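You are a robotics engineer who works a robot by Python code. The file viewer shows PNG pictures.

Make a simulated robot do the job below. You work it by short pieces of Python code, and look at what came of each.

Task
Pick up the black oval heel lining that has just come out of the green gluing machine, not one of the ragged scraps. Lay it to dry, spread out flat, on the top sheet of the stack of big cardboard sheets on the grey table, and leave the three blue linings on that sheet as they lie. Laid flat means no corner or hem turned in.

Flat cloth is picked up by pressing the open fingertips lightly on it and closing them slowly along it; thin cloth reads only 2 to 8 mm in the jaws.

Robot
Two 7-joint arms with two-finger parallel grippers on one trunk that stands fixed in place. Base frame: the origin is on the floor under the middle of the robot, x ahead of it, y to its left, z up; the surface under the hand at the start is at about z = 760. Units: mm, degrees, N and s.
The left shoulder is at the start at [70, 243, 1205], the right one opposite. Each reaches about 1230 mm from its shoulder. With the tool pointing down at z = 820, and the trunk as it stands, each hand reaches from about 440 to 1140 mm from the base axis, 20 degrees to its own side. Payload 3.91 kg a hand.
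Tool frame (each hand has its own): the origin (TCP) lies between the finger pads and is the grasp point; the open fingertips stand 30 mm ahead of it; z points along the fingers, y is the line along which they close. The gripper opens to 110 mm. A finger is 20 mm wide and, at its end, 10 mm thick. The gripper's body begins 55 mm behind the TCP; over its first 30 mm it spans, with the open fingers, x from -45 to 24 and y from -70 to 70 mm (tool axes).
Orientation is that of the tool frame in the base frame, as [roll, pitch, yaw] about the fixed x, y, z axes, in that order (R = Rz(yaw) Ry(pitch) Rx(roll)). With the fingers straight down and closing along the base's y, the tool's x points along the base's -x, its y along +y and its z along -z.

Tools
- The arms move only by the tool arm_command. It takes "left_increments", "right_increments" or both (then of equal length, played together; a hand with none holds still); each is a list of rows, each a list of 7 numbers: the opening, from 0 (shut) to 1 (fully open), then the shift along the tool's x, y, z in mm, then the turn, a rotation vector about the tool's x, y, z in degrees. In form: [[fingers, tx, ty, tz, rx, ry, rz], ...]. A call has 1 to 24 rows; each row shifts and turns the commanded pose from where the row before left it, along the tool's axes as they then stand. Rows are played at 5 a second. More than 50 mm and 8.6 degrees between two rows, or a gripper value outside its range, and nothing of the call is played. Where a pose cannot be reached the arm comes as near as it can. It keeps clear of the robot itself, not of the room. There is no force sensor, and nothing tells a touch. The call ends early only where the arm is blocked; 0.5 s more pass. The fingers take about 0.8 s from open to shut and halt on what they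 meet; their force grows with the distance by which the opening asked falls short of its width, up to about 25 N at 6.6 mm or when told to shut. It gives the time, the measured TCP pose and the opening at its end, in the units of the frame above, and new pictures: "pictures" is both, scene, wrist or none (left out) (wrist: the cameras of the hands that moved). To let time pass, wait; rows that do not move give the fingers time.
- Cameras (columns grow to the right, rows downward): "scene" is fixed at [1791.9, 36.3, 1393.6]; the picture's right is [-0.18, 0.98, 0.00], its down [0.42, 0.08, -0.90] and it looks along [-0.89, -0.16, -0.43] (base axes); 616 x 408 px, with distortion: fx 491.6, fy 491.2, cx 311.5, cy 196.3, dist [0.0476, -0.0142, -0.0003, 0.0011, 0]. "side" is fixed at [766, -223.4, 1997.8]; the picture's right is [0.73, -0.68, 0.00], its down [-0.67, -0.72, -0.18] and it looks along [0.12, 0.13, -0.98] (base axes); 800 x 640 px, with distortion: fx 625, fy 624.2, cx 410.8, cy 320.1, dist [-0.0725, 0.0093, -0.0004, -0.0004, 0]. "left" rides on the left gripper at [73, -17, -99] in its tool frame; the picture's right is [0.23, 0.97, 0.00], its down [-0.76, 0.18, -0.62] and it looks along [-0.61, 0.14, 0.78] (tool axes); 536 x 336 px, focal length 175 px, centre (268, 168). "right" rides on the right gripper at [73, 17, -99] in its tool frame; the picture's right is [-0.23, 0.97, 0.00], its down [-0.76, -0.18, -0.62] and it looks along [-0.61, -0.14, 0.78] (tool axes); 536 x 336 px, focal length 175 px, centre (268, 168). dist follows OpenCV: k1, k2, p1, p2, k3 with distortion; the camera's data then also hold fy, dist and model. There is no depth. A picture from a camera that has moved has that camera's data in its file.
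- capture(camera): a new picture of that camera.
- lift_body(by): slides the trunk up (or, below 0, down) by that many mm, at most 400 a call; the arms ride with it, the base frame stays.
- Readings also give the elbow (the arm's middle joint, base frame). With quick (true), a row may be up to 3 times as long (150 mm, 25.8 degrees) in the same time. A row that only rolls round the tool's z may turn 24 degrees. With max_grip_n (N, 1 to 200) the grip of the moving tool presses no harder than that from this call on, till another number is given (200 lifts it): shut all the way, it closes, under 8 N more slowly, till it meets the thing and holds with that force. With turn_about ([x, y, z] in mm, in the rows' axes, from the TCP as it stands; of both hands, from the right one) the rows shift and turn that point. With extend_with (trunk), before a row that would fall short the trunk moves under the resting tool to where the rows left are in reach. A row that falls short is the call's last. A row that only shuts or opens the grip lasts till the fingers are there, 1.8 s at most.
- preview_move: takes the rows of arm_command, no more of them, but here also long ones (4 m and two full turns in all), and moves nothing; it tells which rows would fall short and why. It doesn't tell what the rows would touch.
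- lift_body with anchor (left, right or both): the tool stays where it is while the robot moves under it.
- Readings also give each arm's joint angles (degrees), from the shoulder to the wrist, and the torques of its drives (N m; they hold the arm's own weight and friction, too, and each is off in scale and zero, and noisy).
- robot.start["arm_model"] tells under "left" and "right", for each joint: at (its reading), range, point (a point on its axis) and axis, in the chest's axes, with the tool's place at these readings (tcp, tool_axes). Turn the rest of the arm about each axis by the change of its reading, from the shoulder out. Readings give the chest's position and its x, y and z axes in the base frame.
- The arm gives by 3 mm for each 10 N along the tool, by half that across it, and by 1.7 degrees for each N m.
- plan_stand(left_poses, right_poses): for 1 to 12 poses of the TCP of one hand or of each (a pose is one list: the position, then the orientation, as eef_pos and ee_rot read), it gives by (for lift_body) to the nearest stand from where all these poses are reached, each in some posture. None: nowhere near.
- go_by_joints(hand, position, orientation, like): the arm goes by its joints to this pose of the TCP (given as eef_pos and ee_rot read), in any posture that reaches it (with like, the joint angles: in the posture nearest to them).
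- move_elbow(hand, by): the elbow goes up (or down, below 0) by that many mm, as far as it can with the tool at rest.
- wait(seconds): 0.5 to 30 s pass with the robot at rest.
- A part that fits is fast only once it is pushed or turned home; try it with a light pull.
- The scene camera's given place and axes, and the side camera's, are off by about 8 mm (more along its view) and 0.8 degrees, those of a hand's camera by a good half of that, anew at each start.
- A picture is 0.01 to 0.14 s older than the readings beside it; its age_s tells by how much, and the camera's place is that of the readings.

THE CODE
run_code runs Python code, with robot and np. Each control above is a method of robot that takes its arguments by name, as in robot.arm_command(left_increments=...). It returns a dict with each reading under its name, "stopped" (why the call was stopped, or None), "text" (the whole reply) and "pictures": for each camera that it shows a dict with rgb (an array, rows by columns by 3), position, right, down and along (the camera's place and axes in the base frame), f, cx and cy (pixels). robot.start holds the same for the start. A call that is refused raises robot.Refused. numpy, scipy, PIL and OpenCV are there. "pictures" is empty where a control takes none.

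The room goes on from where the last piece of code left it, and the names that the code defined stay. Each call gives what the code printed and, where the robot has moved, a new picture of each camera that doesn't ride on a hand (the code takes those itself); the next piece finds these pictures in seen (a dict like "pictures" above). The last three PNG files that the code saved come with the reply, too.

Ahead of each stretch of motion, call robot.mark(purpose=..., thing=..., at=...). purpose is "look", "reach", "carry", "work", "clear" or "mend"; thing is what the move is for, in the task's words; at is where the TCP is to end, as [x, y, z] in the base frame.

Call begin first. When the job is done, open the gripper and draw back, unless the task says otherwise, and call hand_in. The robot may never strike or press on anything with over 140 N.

Request:
begin()

```text
The code runs in /workdir/runs/start0.
clock: 0.0
left_eef_pos: [595.4, 239.0, 1157.5]
left_ee_rot: [-179.9, -0.1, -180.0]
left_finger_gap: 110.0
left_joint angles: [87.7, 57.1, -68.7, 126.6, 100.5, -106.1, 70.7]
left_joint torques: [43.7, 1.61, 20.77, -3.1, 0.28, -0.37, 0.23]
left_elbow: [391.9, 678.6, 1204.8]
right_eef_pos: [559.3, -315.1, 1117.4]
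right_ee_rot: [-180.0, -0.1, 180.0]
right_finger_gap: 110.0
right_joint angles: [67.1, 64.0, -49.0, 131.5, 95.7, -111.4, 64.9]
right_joint torques: [32.66, 11.56, 13.13, -1.09, 0.58, 0.15, -0.38]
right_elbow: [323.7, -715.0, 1125.9]
trunk travel left (down, up): [-650.0, 290.0]
chest position: [8.9, -0.4, 1204.7]
chest axes: [[1.0, 0.0, -0.0079], [0.0, 1.0, 0.0004], [0.0079, -0.0004, 1.0]]
at 0 s; pictures: scene, side
```

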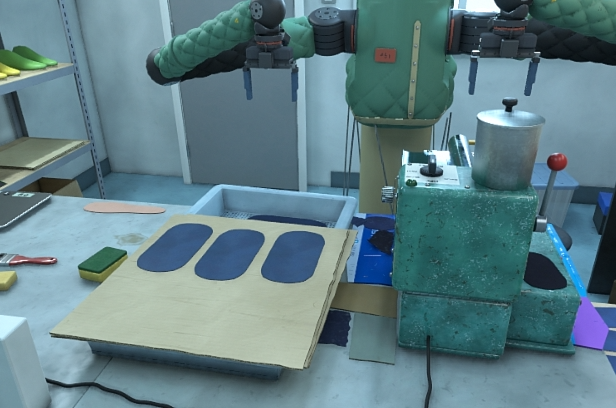

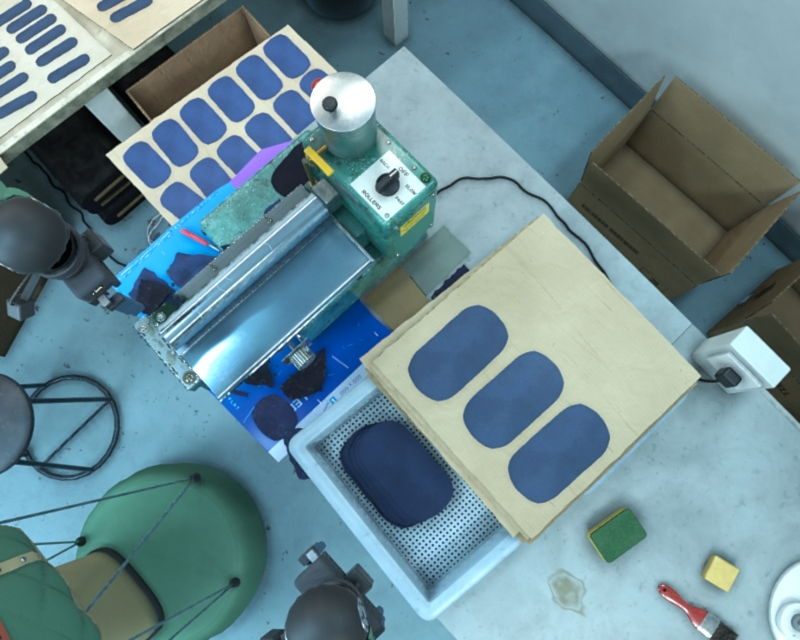

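```python
from PIL import Image
import cv2
print(robot.start.keys())
P=robot.start['pictures']
for k,v in P.items():
    print(k,{a:(b if a!='rgb' else b.shape) for a,b in v.items()})
def save(rgb,name,box=None,s=1):
    im=Image.fromarray(np.asarray(rgb).astype(np.uint8))
    if box: im=im.crop(box)
    if s!=1: im=im.resize((int(im.width*s),int(im.height*s)),Image.LANCZOS)
    im.save(name)
save(P['side']['rgb'],'side_a.png',(100,130,460,500),3)
save(P['scene']['rgb'],'scene_a.png',(300,90,616,380),3.5)
l=robot.capture(camera='left'); r=robot.capture(camera='right')
print(l['text']); print(r['text'])
L0=l['pictures']['left'];R0=r['pictures']['right']
save(np.vstack([L0['rgb'],R0['rgb']]),'hands.png',s=2)
print(robot.start['arm_model'])
```

```text
dict_keys(['stopped', 'text', 'clock', 'left_eef_pos', 'left_ee_rot', 'left_finger_gap', 'left_joint angles', 'left_joint torques', 'left_elbow', 'right_eef_pos', 'right_ee_rot', 'right_finger_gap', 'right_joint angles', 'right_joint torques', 'right_elbow', 'trunk travel left (down, up)', 'chest position', 'chest axes', 'pictures', 'arm_model'])
scene {'position': array([1791.9,   36.3, 1393.6]), 'right': array([-0.1796,  0.9837,  0.    ]), 'down': array([ 0.4223,  0.0771, -0.9032]), 'along': array([-0.8885, -0.1622, -0.4293]), 'f': 491.6, 'cx': 311.5, 'cy': 196.3, 'fy': 491.2, 'dist': array([ 0.0476, -0.0142, -0.0003,  0.0011,  0.    ]), 'model': 'radial', 'age_s': 0.024, 'rgb': (408, 616, 3)}
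right {'position': array([ 485.8, -294.5, 1216.1]), 'right': array([2.276e-01, 9.738e-01, 9.000e-04]), 'down': array([ 0.7619, -0.1787,  0.6226]), 'along': array([ 0.6064, -0.141 , -0.7826]), 'f': 175.3, 'cx': 268.0, 'cy': 168.0, 'age_s': 0.049, 'rgb': (336, 536, 3)}
left {'position': array([ 521.6,  221.6, 1255.8]), 'right': array([-0.2286,  0.9735,  0.0014]), 'down': array([0.7614, 0.1779, 0.6233]), 'along': array([ 0.6065,  0.1436, -0.782 ]), 'f': 175.3, 'cx': 268.0, 'cy': 168.0, 'age_s': 0.023, 'rgb': (336, 536, 3)}
side {'position': array([ 766. , -223.4, 1997.8]), 'right': array([ 0.7314, -0.682 ,  0.    ]), 'down': array([-0.6705, -0.719 , -0.1828]), 'along': array([ 0.1247,  0.1337, -0.9831]), 'f': 625.0, 'cx': 410.8, 'cy': 320.1, 'fy': 624.2, 'dist': array([-0.0725,  0.0093, -0.0004, -0.0004,  0.    ]), 'model': 'radial', 'age_s': 0.053, 'rgb': (640, 800, 3)}
taken
taken
{'left': {'at': [87.74, 57.15, -68.71, 126.55, 100.46, -106.1, 70.68], 'range': [[-66.0, 170.0], [-23.0, 147.0], [-147.0, 147.0], [2.0, 144.0], [-164.0, 164.0], [-115.0, 115.0], [-172.0, 172.0]], 'point': [[60.5, 156.4, 1.1], [60.5, 243.0, 1.1], [148.5, 379.3, -1.7], [383.2, 678.6, 4.2], [467.2, 547.7, 56.3], [574.0, 240.1, 152.1], [574.8, 240.1, 97.1]], 'axis': [[0.0, -1.0, 0.0004], [0.0315, 0.0004, 0.9995], [-0.5422, -0.8401, 0.0175], [0.2756, -0.1974, -0.9408], [-0.3147, 0.9062, -0.2823], [-0.9432, -0.3319, -0.0137], [-0.0147, 0.0004, 0.9999]], 'slides': [False, False, False, False, False, False, False], 'tcp': [576.8, 240.0, -37.8], 'tool_axes': [[-0.9999, -0.0012, -0.0147], [-0.0011, 1.0, -0.0004], [0.0147, -0.0004, -0.9999]]}, 'right': {'at': [67.13, 64.02, -49.02, 131.49, 95.66, -111.44, 64.92], 'range': [[-66.0, 170.0], [-23.0, 147.0], [-147.0, 147.0], [2.0, 144.0], [-164.0, 164.0], [-115.0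, 115.0], [-172.0, 172.0]], 'point': [[60.5, -155.3, 1.3], [60.5, -242.0, 1.3], [126.2, -387.8, -25.7], [312.1, -715.9, -75.9], [407.0, -598.0, -12.8], [539.1, -311.7, 113.0], [539.9, -311.8, 58.0]], 'axis': [[0.0, -1.0, 0.0004], [-0.3814, -0.0004, -0.9244], [0.4049, -0.899, -0.1666], [-0.2571, -0.2868, 0.9228], [0.389, 0.8434, 0.3705], [0.9057, -0.4237, 0.0137], [0.0147, -0.0009, -0.9999]], 'slides': [False, False, False, False, False, False, False], 'tcp': [541.9, -311.9, -77.0], 'tool_axes': [[-0.9999, -0.0002, -0.0147], [-0.0002, 1.0, -0.0009], [0.0147, -0.0009, -0.9999]]}}
at 0 s; pictures: side_a.png, scene_a.png, hands.png
```

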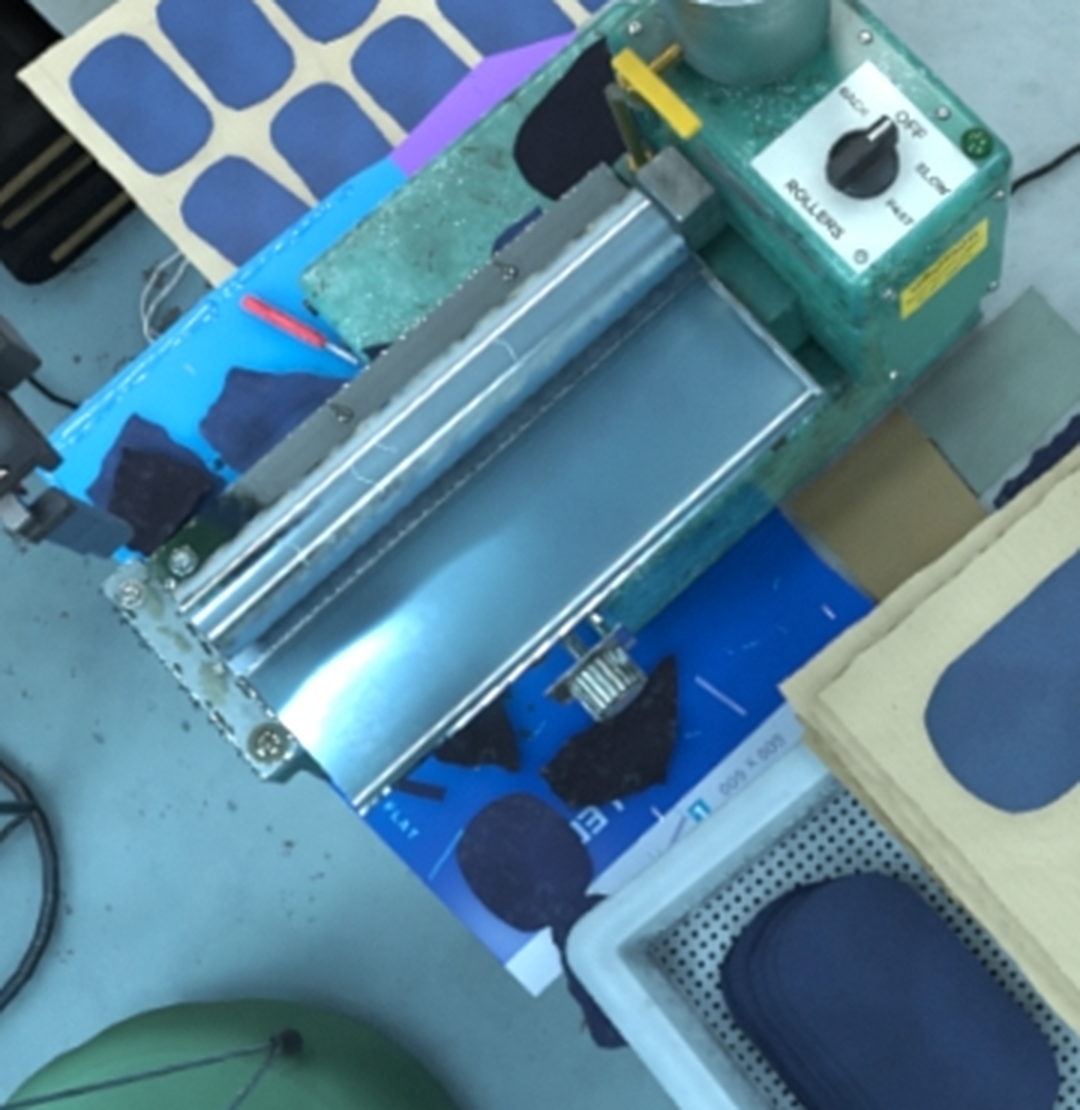

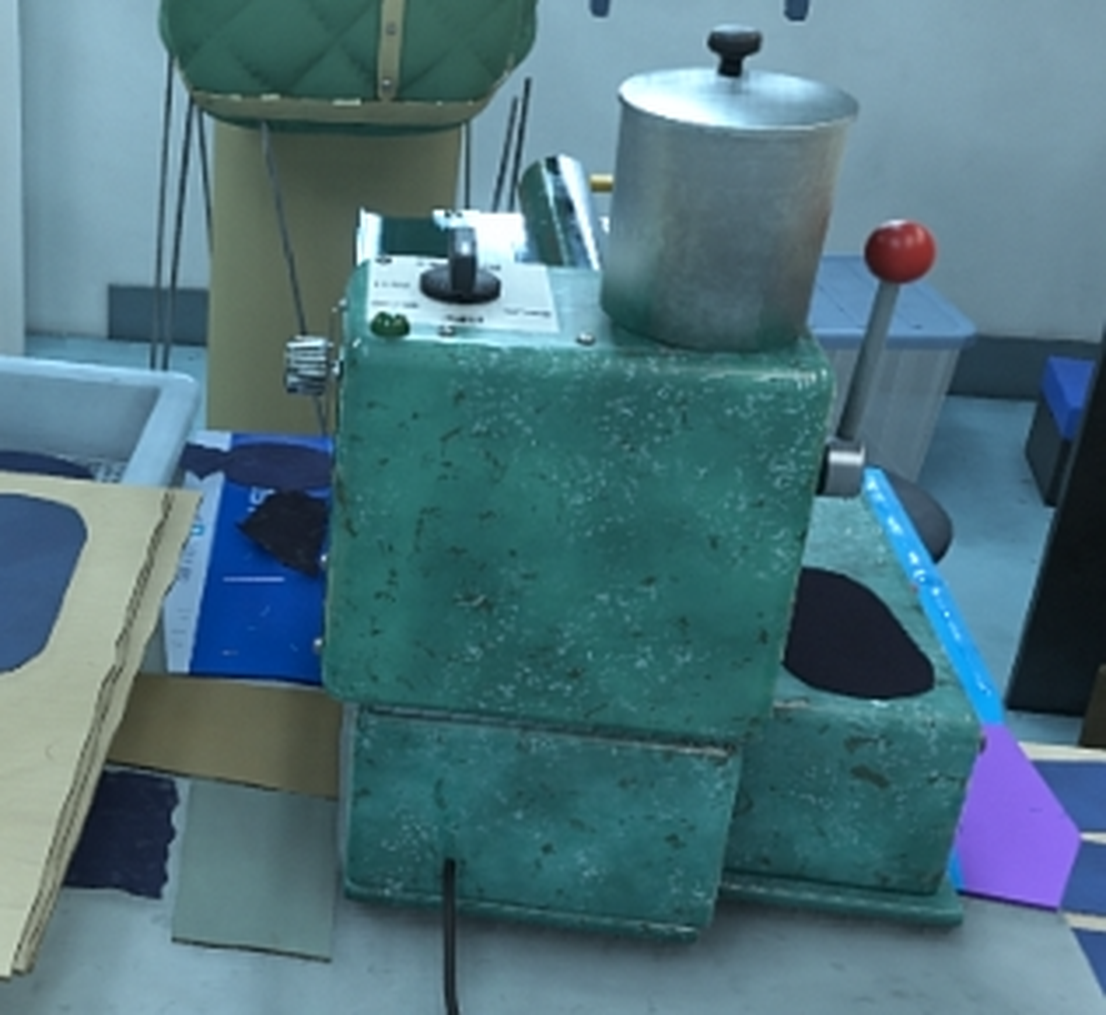

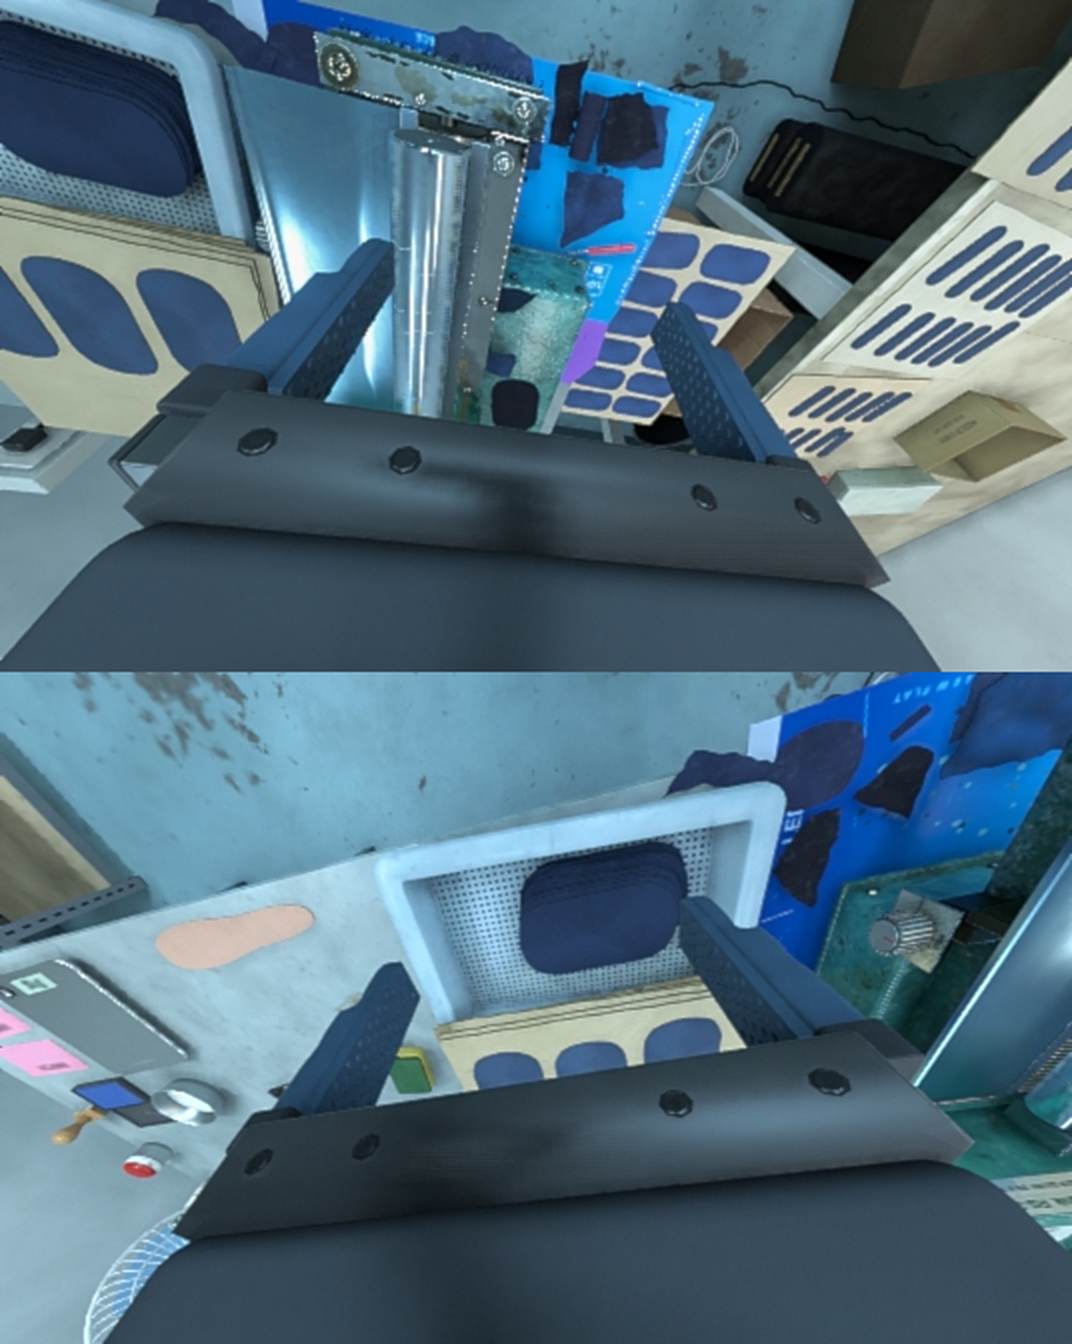

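```python
def K(c): return np.array([[c['f'],0,c['cx']],[0,c.get('fy',c['f']),c['cy']],[0,0,1.]])
def Rc(c): return np.array([c['right'],c['down'],c['along']],float)
def ray(c,u,v):
    d=np.array(c.get('dist',np.zeros(5)),float)
    p=cv2.undistortPoints(np.array([[[u,v]]],float),K(c),d)[0,0]
    r=Rc(c).T@np.array([p[0],p[1],1.]); return np.array(c['position'],float),r/np.linalg.norm(r)
def onz(c,u,v,z):
    o,r=ray(c,u,v); return o+r*(z-o[2])/r[2]
def proj(c,X):
    X=np.atleast_2d(np.array(X,float)); Y=(X-c['position'])@Rc(c).T
    d=np.array(c.get('dist',np.zeros(5)),float)
    return cv2.projectPoints(Y,np.zeros(3),np.zeros(3),K(c),d)[0][:,0]
def tri(*obs):
    A=np.zeros((3,3));b=np.zeros(3);rs=[]
    for c,u,v in obs:
        o,r=ray(c,u,v);M=np.eye(3)-np.outer(r,r);A+=M;b+=M@o;rs.append((o,M))
    X=np.linalg.solve(A,b)
    return X.round(1),[round(float(np.linalg.norm(M@(X-o))),1) for o,M in rs]
from PIL import ImageDraw
def grid(rgb,name,box,s,step=10,gam=1.0):
    a=np.asarray(rgb).astype(float)/255
    a=(a**gam*255).astype(np.uint8)
    im=Image.fromarray(a).crop(box); im=im.resize((int(im.width*s),int(im.height*s)),Image.BICUBIC)
    d=ImageDraw.Draw(im)
    for x in range((box[0]//step+1)*step,box[2],step):
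        X=(x-box[0]+.5)*s; d.line([(X,0),(X,8)],fill=(255,255,0)); d.text((X+2,8),str(x),fill=(255,255,0))
    for y in range((box[1]//step+1)*step,box[3],step):
        Y=(y-box[1]+.5)*s; d.line([(0,Y),(8,Y)],fill=(255,255,0)); d.text((10,Y-4),str(y),fill=(255,255,0))
    for x in range((box[0]//step+1)*step,box[2],step):
        for y in range((box[1]//step+1)*step,box[3],step):
            X=(x-box[0]+.5)*s;Y=(y-box[1]+.5)*s; d.ellipse([X-1,Y-1,X+1,Y+1],fill=(255,255,0))
    im.save(name)
SC=P['scene'];SD=P['side']
grid(SD['rgb'],'a.png',(190,60,390,260),5.5,gam=.8)
grid(SC['rgb'],'b.png',(466,90,616,370),4.5,gam=.8)
grid(L0['rgb'],'c.png',(200,100,320,230),8,gam=.8)
```

```text
at 0 s; pictures: a.png, b.png, c.png
```

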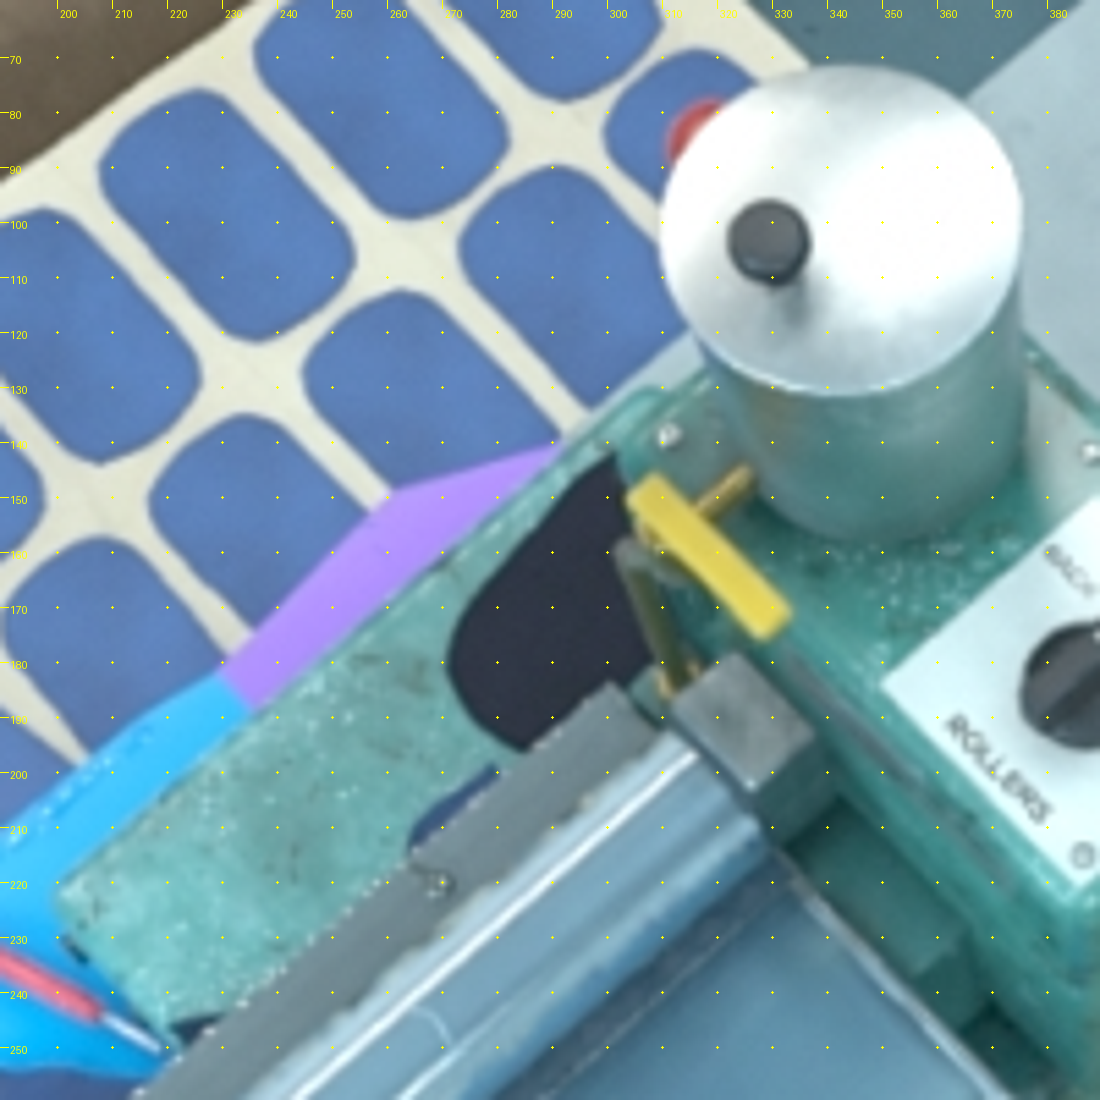

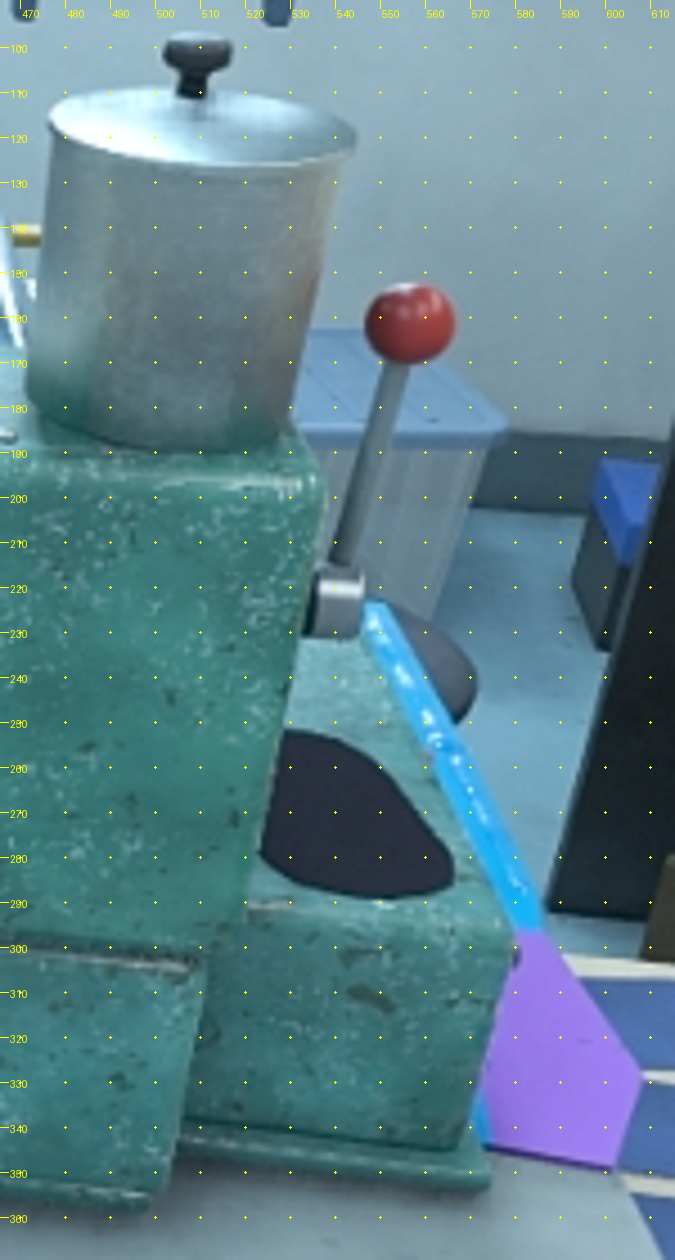

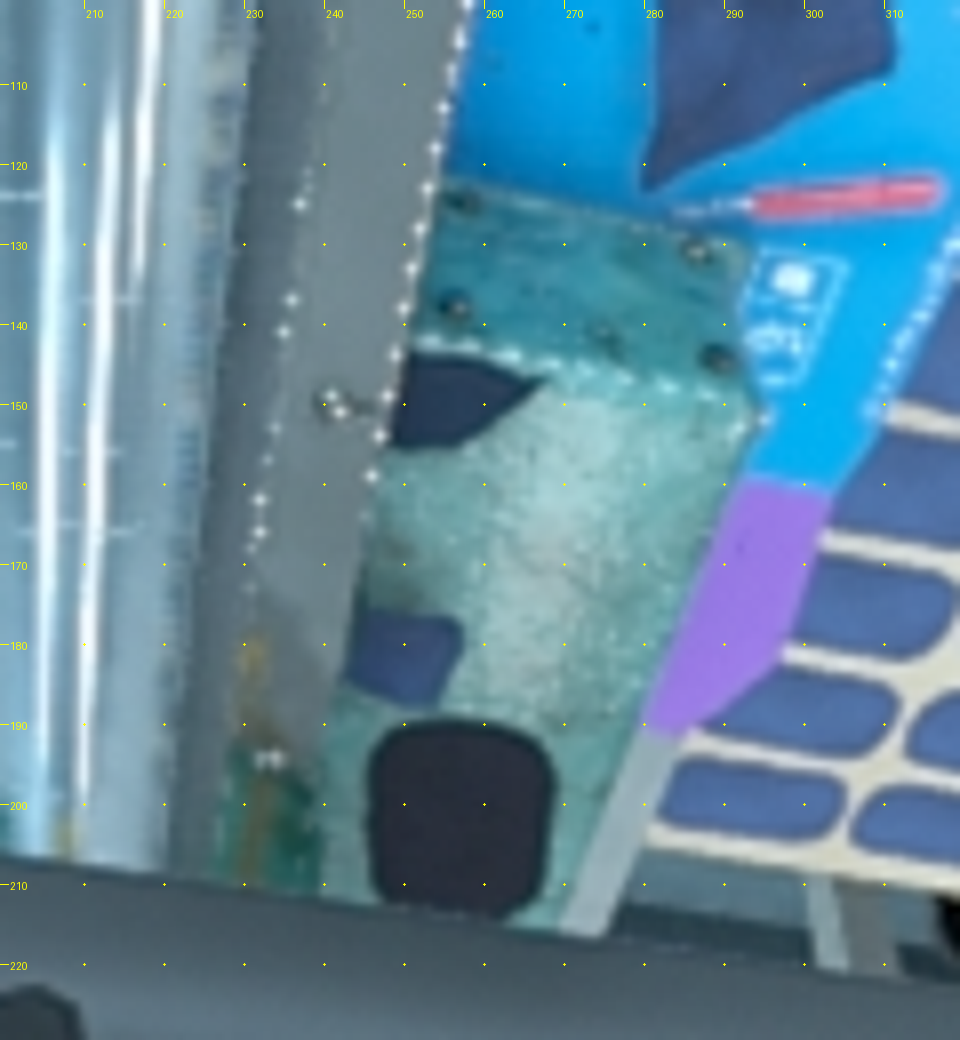

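```python
print('knob',tri((SD,329.5,103.5),(SC,509.5,99.5)))
print('ball',tri((SD,319,86),(SC,556.7,161.3)))
print('purple tip',tri((SD,261,149),(SC,608.5,328.5),(L0,297,182)))
print('purple near',tri((SD,229.5,182.5),(SC,586.5,296),(L0,303.5,161)))
print('purple far',tri((SD,292,140),(SC,602,348.5),(L0,284.5,191.5)))
print('ledge near corner',tri((SD,199.5,223),(L0,294.5,151)))
print('ledge near corner',tri((SD,199.5,223),(L0,294.5,151),(SC,547,233)))
print('ledge far corner',tri((SD,307,130),(SC,579,295)))
for z in (830,840,850,860):
    print(z)
    print(' sd',[onz(SD,u,v,z)[:2].round().tolist() for u,v in [(301,142),(290,152),(277,166),(271,178),(275,189),(285,196)]])
    print(' sc',[onz(SC,u,v,z)[:2].round().tolist() for u,v in [(529,252),(540,254),(550,261),(560,273),(566,282),(563,287),(550,289),(535,287),(524,279)]])
    print(' l',[onz(L0,u,v,z)[:2].round().tolist() for u,v in [(257,189.3),(265,191.5),(268.7,199),(268,208),(264,213),(249,213),(245.5,203),(246,194),(249,190.5)]])
grid(SD['rgb'],'a.png',(340,190,720,560),2.8,step=20)
grid(SC['rgb'],'b.png',(30,170,380,400),3.2,step=20)
grid(np.asarray(L0['rgb']),'c.png',(0,60,200,260),5,step=20)
```

```text
knob (array([ 996.4,  195.7, 1198.1]), [5.1, 5.1])
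ball (array([1028.5,  272.7, 1114.1]), [4.5, 4.5])
purple tip (array([949.4, 445.5, 755.2]), [7.6, 11.0, 6.5])
purple near (array([849.5, 435.3, 754.2]), [8.2, 12.8, 6.3])
purple far (array([1011.2,  414. ,  756.4]), [6.8, 11.5, 7.3])
ledge near corner (array([743.6, 341.6, 878.3]), [2.5, 2.5])
ledge near corner (array([753.9, 361.4, 848.3]), [13.5, 11.2, 14.8])
ledge far corner (array([1020.5,  355. ,  869.9]), [7.3, 7.3])
830
 sd [[1002.0, 355.0], [971.0, 354.0], [933.0, 349.0], [907.0, 338.0], [898.0, 314.0], [903.0, 289.0]]
 sc [[815.0, 331.0], [819.0, 351.0], [844.0, 365.0], [887.0, 374.0], [917.0, 377.0], [936.0, 367.0], [947.0, 341.0], [946.0, 315.0], [922.0, 300.0]]
 l [[952.0, 284.0], [956.0, 314.0], [991.0, 335.0], [1041.0, 344.0], [1074.0, 336.0], [1087.0, 279.0], [1032.0, 257.0], [983.0, 251.0], [964.0, 259.0]]
840
 sd [[1000.0, 350.0], [970.0, 349.0], [931.0, 344.0], [906.0, 333.0], [897.0, 310.0], [901.0, 285.0]]
 sc [[833.0, 325.0], [837.0, 346.0], [861.0, 359.0], [903.0, 368.0], [933.0, 371.0], [951.0, 361.0], [962.0, 336.0], [961.0, 310.0], [938.0, 295.0]]
 l [[942.0, 283.0], [946.0, 311.0], [980.0, 332.0], [1029.0, 341.0], [1061.0, 333.0], [1074.0, 278.0], [1020.0, 256.0], [973.0, 250.0], [953.0, 258.0]]
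850
 sd [[998.0, 345.0], [968.0, 344.0], [930.0, 339.0], [905.0, 328.0], [895.0, 305.0], [900.0, 280.0]]
 sc [[850.0, 320.0], [854.0, 340.0], [878.0, 354.0], [919.0, 362.0], [948.0, 365.0], [966.0, 355.0], [977.0, 330.0], [976.0, 305.0], [953.0, 291.0]]
 l [[931.0, 281.0], [936.0, 309.0], [969.0, 330.0], [1016.0, 338.0], [1048.0, 331.0], [1061.0, 276.0], [1008.0, 255.0], [962.0, 250.0], [943.0, 257.0]]
860
 sd [[996.0, 340.0], [966.0, 339.0], [928.0, 334.0], [903.0, 323.0], [894.0, 300.0], [899.0, 276.0]]
 sc [[867.0, 315.0], [871.0, 335.0], [895.0, 348.0], [935.0, 356.0], [964.0, 359.0], [981.0, 349.0], [992.0, 325.0], [991.0, 300.0], [968.0, 286.0]]
 l [[921.0, 280.0], [925.0, 307.0], [958.0, 327.0], [1004.0, 336.0], [1035.0, 328.0], [1048.0, 275.0], [996.0, 254.0], [951.0, 249.0], [933.0, 256.0]]
at 0 s; pictures: a.png, b.png, c.png
```

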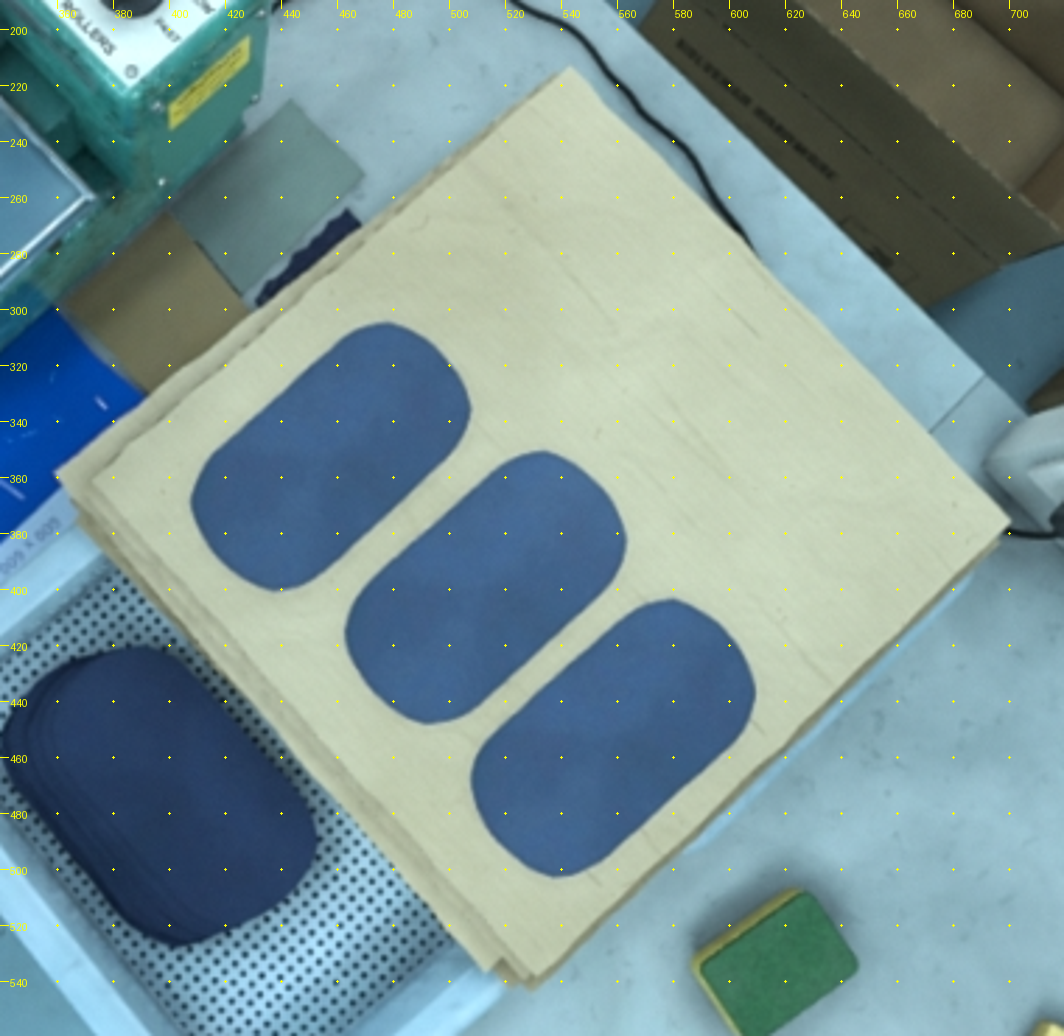

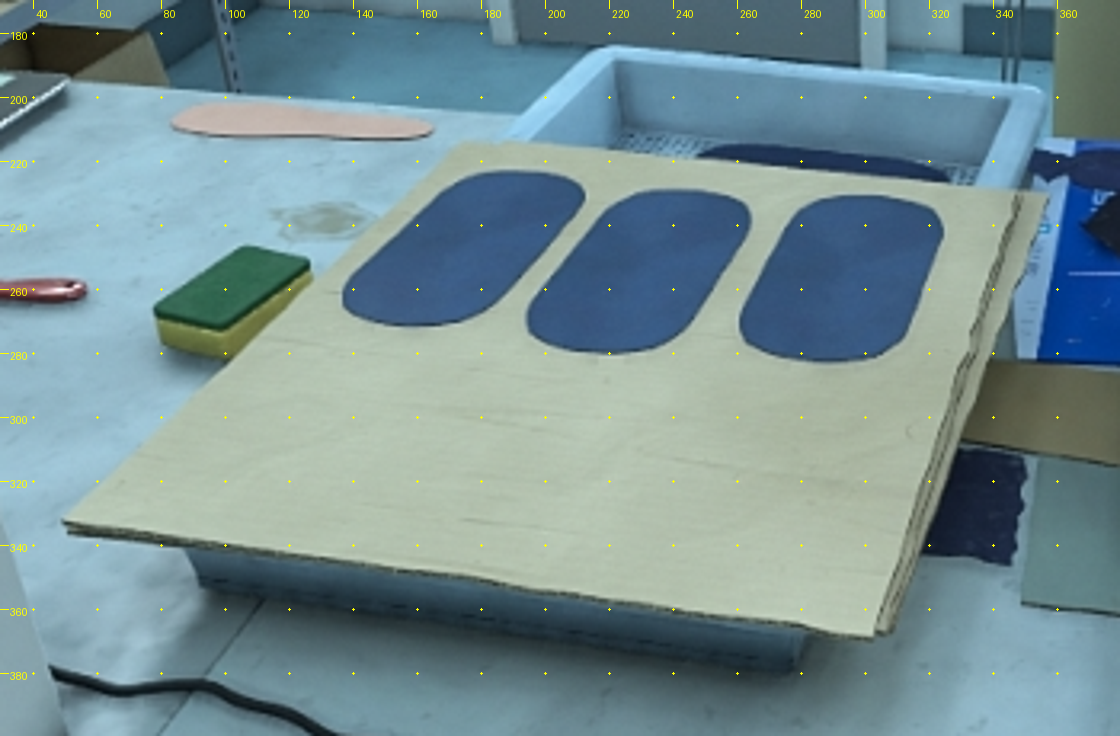

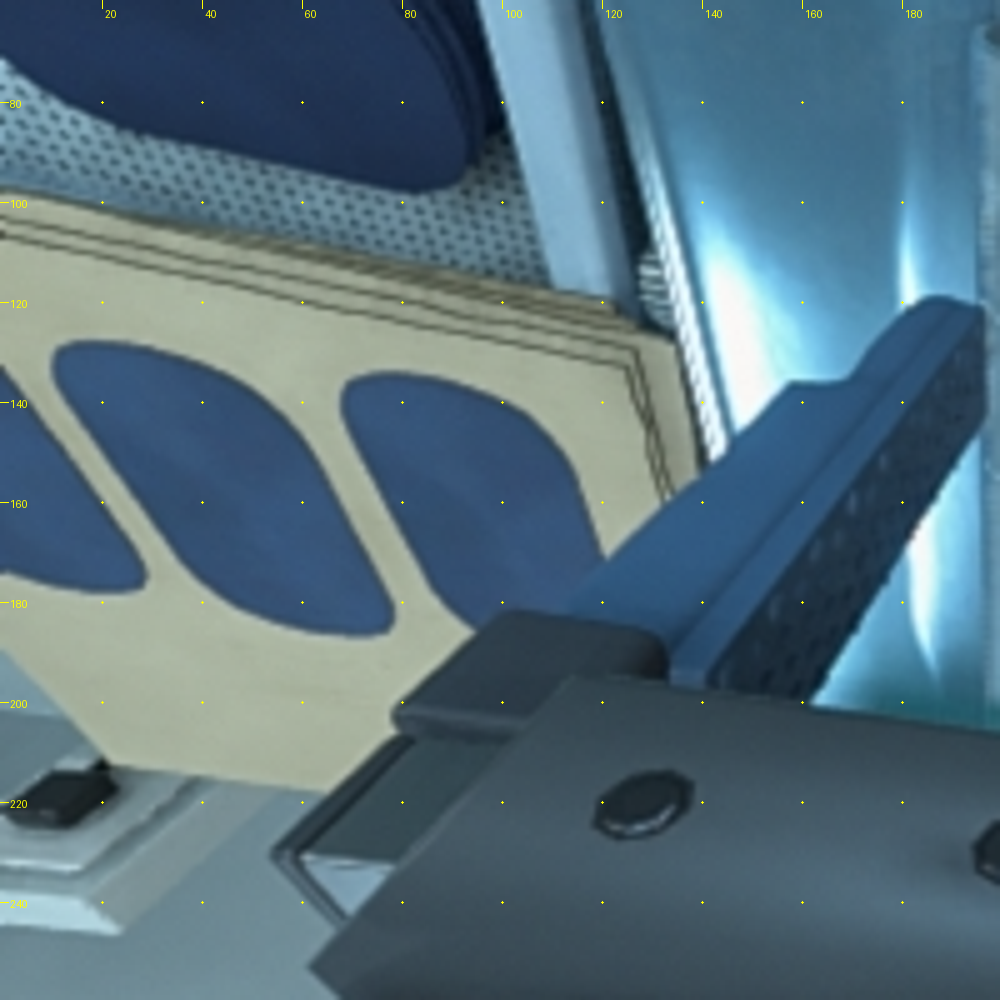

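```python
from scipy.spatial.transform import Rotation as Rot
def RT(e): return Rot.from_euler('xyz',e,degrees=True).as_matrix()
S=robot.start
for h in ('left','right'):
    p=np.array(S[h+'_eef_pos']);R=RT(S[h+'_ee_rot'])
    for sy in (-1,1):
        X=p+R@np.array([0,sy*60,30])
        print(h,sy,X.round(),'SC',proj(SC,X).round(1),'SD',proj(SD,X).round(1),'cam',proj(L0 if h=='left' else R0,X).round(1))
def crop(c,box,s,step=10,gam=.8):
    grid(c['rgb'],'_t.png',box,s,step,gam); return Image.open('_t.png').copy()
def sheet(ims,name,cols=2):
    w=max(i.width for i in ims);h=max(i.height for i in ims);rows=(len(ims)+cols-1)//cols
    o=Image.new('RGB',(w*cols,h*rows))
    for k,i in enumerate(ims): o.paste(i,((k%cols)*w,(k//cols)*h))
    o.save(name)
sheet([crop(SC,(230,40,320,120),6),crop(SC,(455,35,545,115),6),crop(SD,(80,250,170,330),6),crop(SD,(280,530,370,610),6)],'a.png')
grid(R0['rgb'],'b.png',(180,20,460,220),4,step=20)
grid(SD['rgb'],'c.png',(240,300,460,520),5,step=20)
import os; os.remove('_t.png')
```

```text
left -1 [ 595.  179. 1128.] SC [[464.   87.4]] SD [[133.7 309.1]] cam [[194.1 128.4]]
left 1 [ 595.  299. 1127.] SC [[518.9  89.2]] SD [[ 84.9 251. ]] cam [[333.4 156.6]]
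right -1 [ 559. -375. 1087.] SC [[241.7  91.3]] SD [[376.2 619.3]] cam [[198.7 157.1]]
right 1 [ 559. -255. 1087.] SC [[286.3  93.3]] SD [[318.2 553.8]] cam [[337.  128.8]]
at 0 s; pictures: a.png, b.png, c.png
```

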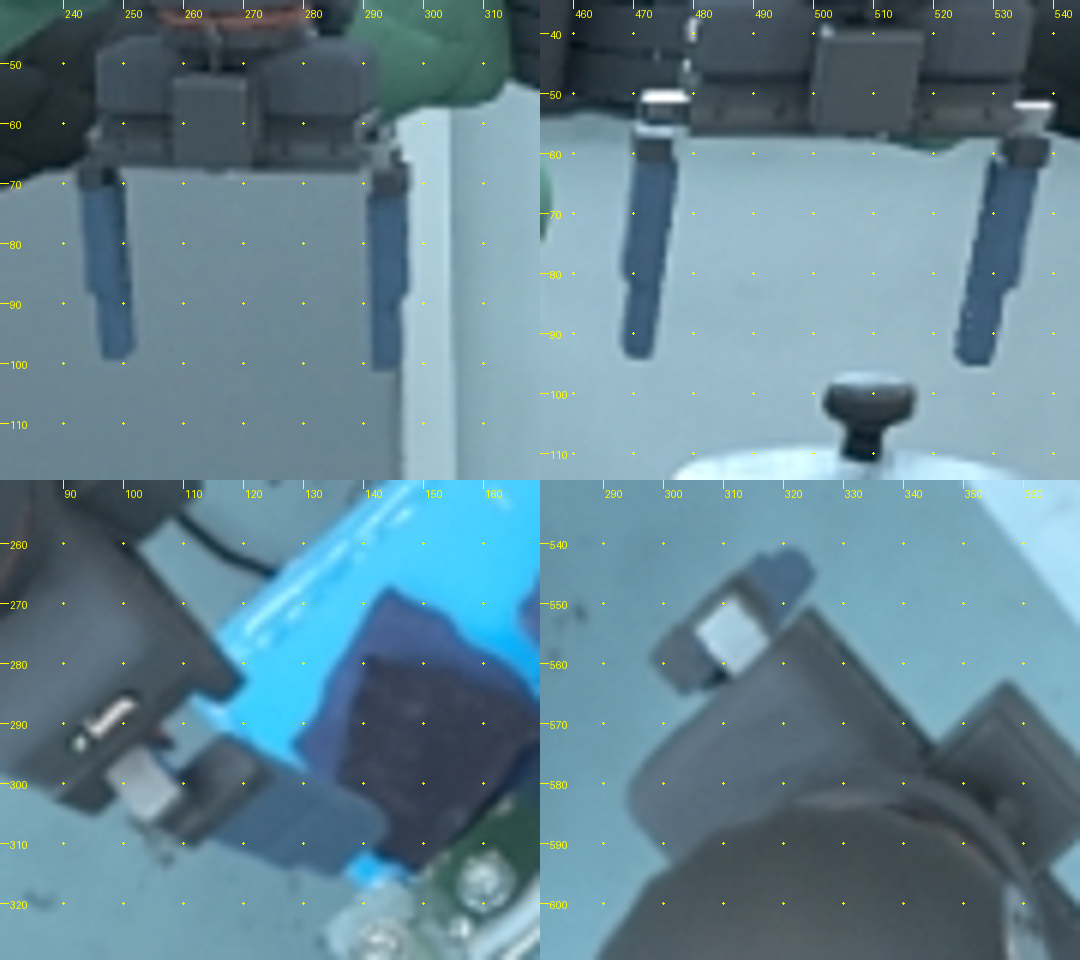

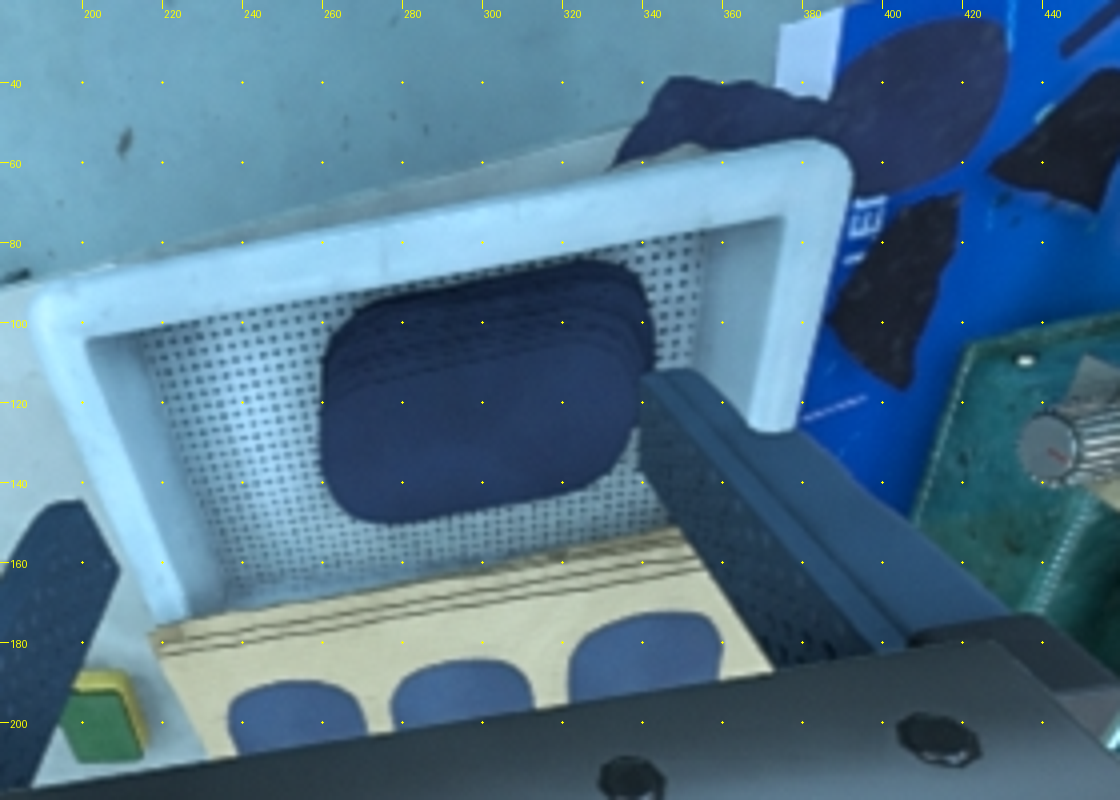

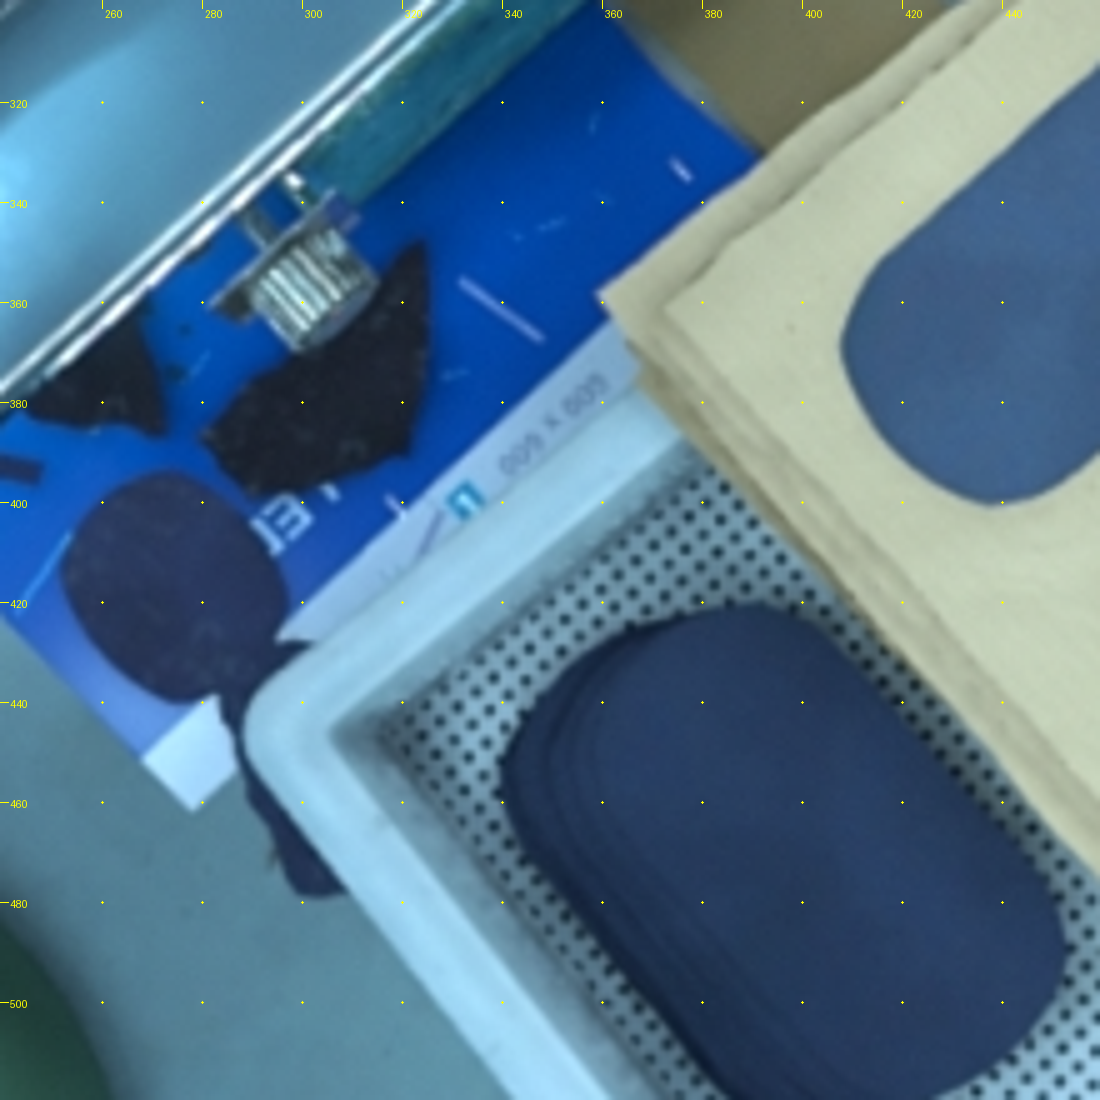

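```python
from scipy.optimize import least_squares
cams0={'SC':SC,'SD':SD,'L0':L0,'R0':R0}
pts={
'knob':[('SD',329.5,103.5),('SC',509.5,99)],
'ball':[('SD',319,86),('SC',556.7,161.3)],
'ptip':[('SD',261,149),('SC',608.5,328.5),('L0',297,182)],
'pnear':[('SD',229.5,182.5),('SC',586.5,296),('L0',303.5,161)],
'pfar':[('SD',292,140),('SC',602,348.5),('L0',284.5,191.5)],
'cFL':[('SD',543,213.5),('SC',302.5,368)],
'cFR':[('SD',700.5,376),('SC',49.5,332.5),('L0',21.5,212)],
'cNL':[('SD',372.5,361.5),('SC',346.5,230),('L0',125,132.5)],
'cNL2':[('SD',358.5,358.5),('SC',356.5,231),('L0',134,127.5)],
'cNR':[('SD',530,538.5),('SC',173,214.5),('R0',220,183.5)],
'binin':[('SD',305,446.5),('R0',375.5,73.5),('SC',345,199.5)],
'white':[('SD',278,461.5),('R0',374,26)],
'white2':[('SD',268,452),('R0',390,21.5)],
'line1':[('SD',331.5,355.5),('R0',396,119)],
'line2':[('SD',348,367.5),('R0',380.5,124),('SC',363.5,255)],
'scr':[('SD',324,347),('R0',406,117)],
'gsq':[('SD',469.5,251.5),('SC',349,358)],
'gsq2':[('SD',443.5,225),('SC',394.5,364)],
'driver':[('SD',181,229.5),('L0',317,123)],
'screwA':[('SD',143,326.5),('L0',262,54.5)],
'screwB':[('SD',189,377.5),('L0',170,33)],
'screwC':[('SD',160,317),('L0',251.5,81.5)],
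}
known=[]
def tipX(h,sy,S=S,dx=0):
    return np.array(S[h+'_eef_pos'])+RT(S[h+'_ee_rot'])@np.array([dx,sy*60,30])
known+=[('SC',tipX('right',-1,dx=-6),249,99),('SC',tipX('right',1,dx=-6),293.7,101),('SC',tipX('left',-1,dx=-6),470.7,94),('SC',tipX('left',1,dx=-6),526.7,95.2),
        ('SD',tipX('left',-1),139,306.5),('SD',tipX('right',1),320,546)]
def adj(c,d):
    c=dict(c);R=Rc(c);
    U,_,Vt=np.linalg.svd(R);R=U@Vt
    c['position']=np.array(c['position'],float)+R.T@d[:3]
    R2=Rot.from_rotvec(np.radians(d[3:])).as_matrix()@R
    c['right'],c['down'],c['along']=R2; return c
def bundle(cams0,pts,known,grp,sig,w=1.0,verbose=True):
    gs=list(sig);names=list(pts)
    X0=[tri(*[(cams0[c],u,v) for c,u,v in pts[n]])[0] for n in names]
    def unp(x):
        D={g:x[6*i:6*i+6] for i,g in enumerate(gs)}
        return {k:adj(c,D[grp[k]]) for k,c in cams0.items()},x[6*len(gs):].reshape(-1,3),D
    def f(x):
        C,X,D=unp(x);r=[]
        for n,Xi in zip(names,X):
            for c,u,v in pts[n]: r+=list((proj(C[c],Xi)[0]-[u,v])/w)
        for c,Xi,u,v in known: r+=list((proj(C[c],Xi)[0]-[u,v])/(1.3*w))
        for g in gs: r+=list(D[g]/np.array(sig[g]))
        return np.array(r)
    s=least_squares(f,np.r_[np.zeros(6*len(gs)),np.ravel(X0)],loss='soft_l1',f_scale=1.5)
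    C,X,D=unp(s.x)
    if verbose:
        for g in gs: print(g,D[g].round(2))
        for n,Xi in zip(names,X): print(n,Xi.round(1),[(c,(proj(C[c],Xi)[0]-[u,v]).round(1).tolist()) for c,u,v in pts[n]])
        for c,Xi,u,v in known: print(c,(proj(C[c],Xi)[0]-[u,v]).round(1))
    return C,dict(zip(names,X)),D
grp={'SC':'SC','SD':'SD','L0':'L','R0':'R'}
sig={'SC':[6,6,10,.6,.6,.6],'SD':[6,6,10,.6,.6,.6],'L':[3,3,5,.4,.4,.4],'R':[3,3,5,.4,.4,.4]}
C,X,D=bundle(cams0,pts,known,grp,sig,w=.8)
```

```text
SC [-3.8  -3.7  -2.52 -0.59  0.7  -0.36]
SD [  4.22   1.65 -17.92   0.16   0.21  -0.07]
L [-0.09 -3.16 -1.65 -0.13 -0.42  0.16]
R [-1.45  0.41  1.64  0.08  0.16 -0.08]
knob [ 993.   187.3 1209.5] [('SD', [-0.3, -0.4]), ('SC', [-0.5, 0.2])]
ball [1025.   264.1 1124.1] [('SD', [0.3, 0.5]), ('SC', [0.5, -0.2])]
ptip [939.4 439.8 760.7] [('SD', [0.0, -0.0]), ('SC', [0.1, -0.0]), ('L0', [-0.1, -0.1])]
pnear [839.7 428.7 761.6] [('SD', [-0.5, -0.6]), ('SC', [-0.7, 0.3]), ('L0', [-0.0, 0.1])]
pfar [1001.8  409.   761.4] [('SD', [-0.1, 0.1]), ('SC', [-0.1, 0.1]), ('L0', [0.0, 0.3])]
cFL [1242.2  -92.6  852.8] [('SD', [-0.0, -0.0]), ('SC', [-0.0, 0.0])]
cFR [1233.7 -522.9  851.8] [('SD', [-0.5, -0.0]), ('SC', [-0.4, -0.1]), ('L0', [0.1, 0.1])]
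cNL [801.7 -80.  851.1] [('SD', [0.1, 0.1]), ('SC', [0.4, 0.1]), ('L0', [-0.2, 0.0])]
cNL2 [786.4 -58.2 843.6] [('SD', [0.6, 0.7]), ('SC', [0.5, -0.5]), ('L0', [0.6, 0.1])]
cNR [ 792.5 -510.6  850.4] [('SD', [0.6, -0.0]), ('SC', [0.8, -0.0]), ('R0', [-0.2, -0.2])]
binin [ 602.2 -109.2  834.1] [('SD', [-0.2, 0.1]), ('R0', [-0.1, 0.2]), ('SC', [0.1, -0.0])]
white [532.9 -87.  758.4] [('SD', [-0.1, 0.0]), ('R0', [-0.1, 0.1])]
white2 [532.  -60.7 765.9] [('SD', [-0.0, 0.0]), ('R0', [-0.0, 0.0])]
line1 [752.5  -3.3 762. ] [('SD', [0.4, 0.1]), ('R0', [0.3, -0.3])]
line2 [759.6 -43.  762.3] [('SD', [-0.4, 0.0]), ('R0', [-0.2, 0.3]), ('SC', [-0.1, 0.1])]
scr [752.6  20.4 763. ] [('SD', [0.1, 0.0]), ('R0', [0.1, -0.1])]
gsq [1108.3  -36.1  758.8] [('SD', [0.3, 0.2]), ('SC', [0.3, -0.0])]
gsq2 [1108.5   44.   758.8] [('SD', [-0.1, -0.1]), ('SC', [-0.1, 0.0])]
driver [696.4 416.2 763.8] [('SD', [-0.1, -0.1]), ('L0', [-0.1, -0.1])]
screwA [547.2 220.9 965.3] [('SD', [-0.1, 0.4]), ('L0', [0.1, 0.3])]
screwB [551.8  98.5 964.8] [('SD', [0.2, -0.4]), ('L0', [-0.1, -0.3])]
screwC [582.5 212.3 971.5] [('SD', [0.1, -0.8]), ('L0', [-0.3, -0.5])]
SC [-0.8  0.4]
SC [-1.  0.]
SC [ 0.5 -0.3]
SC [-0. -0.]
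SD [-0.1  0.4]
SD [-0.2  0.1]
at 0 s; pictures: none, as the robot has not moved
```

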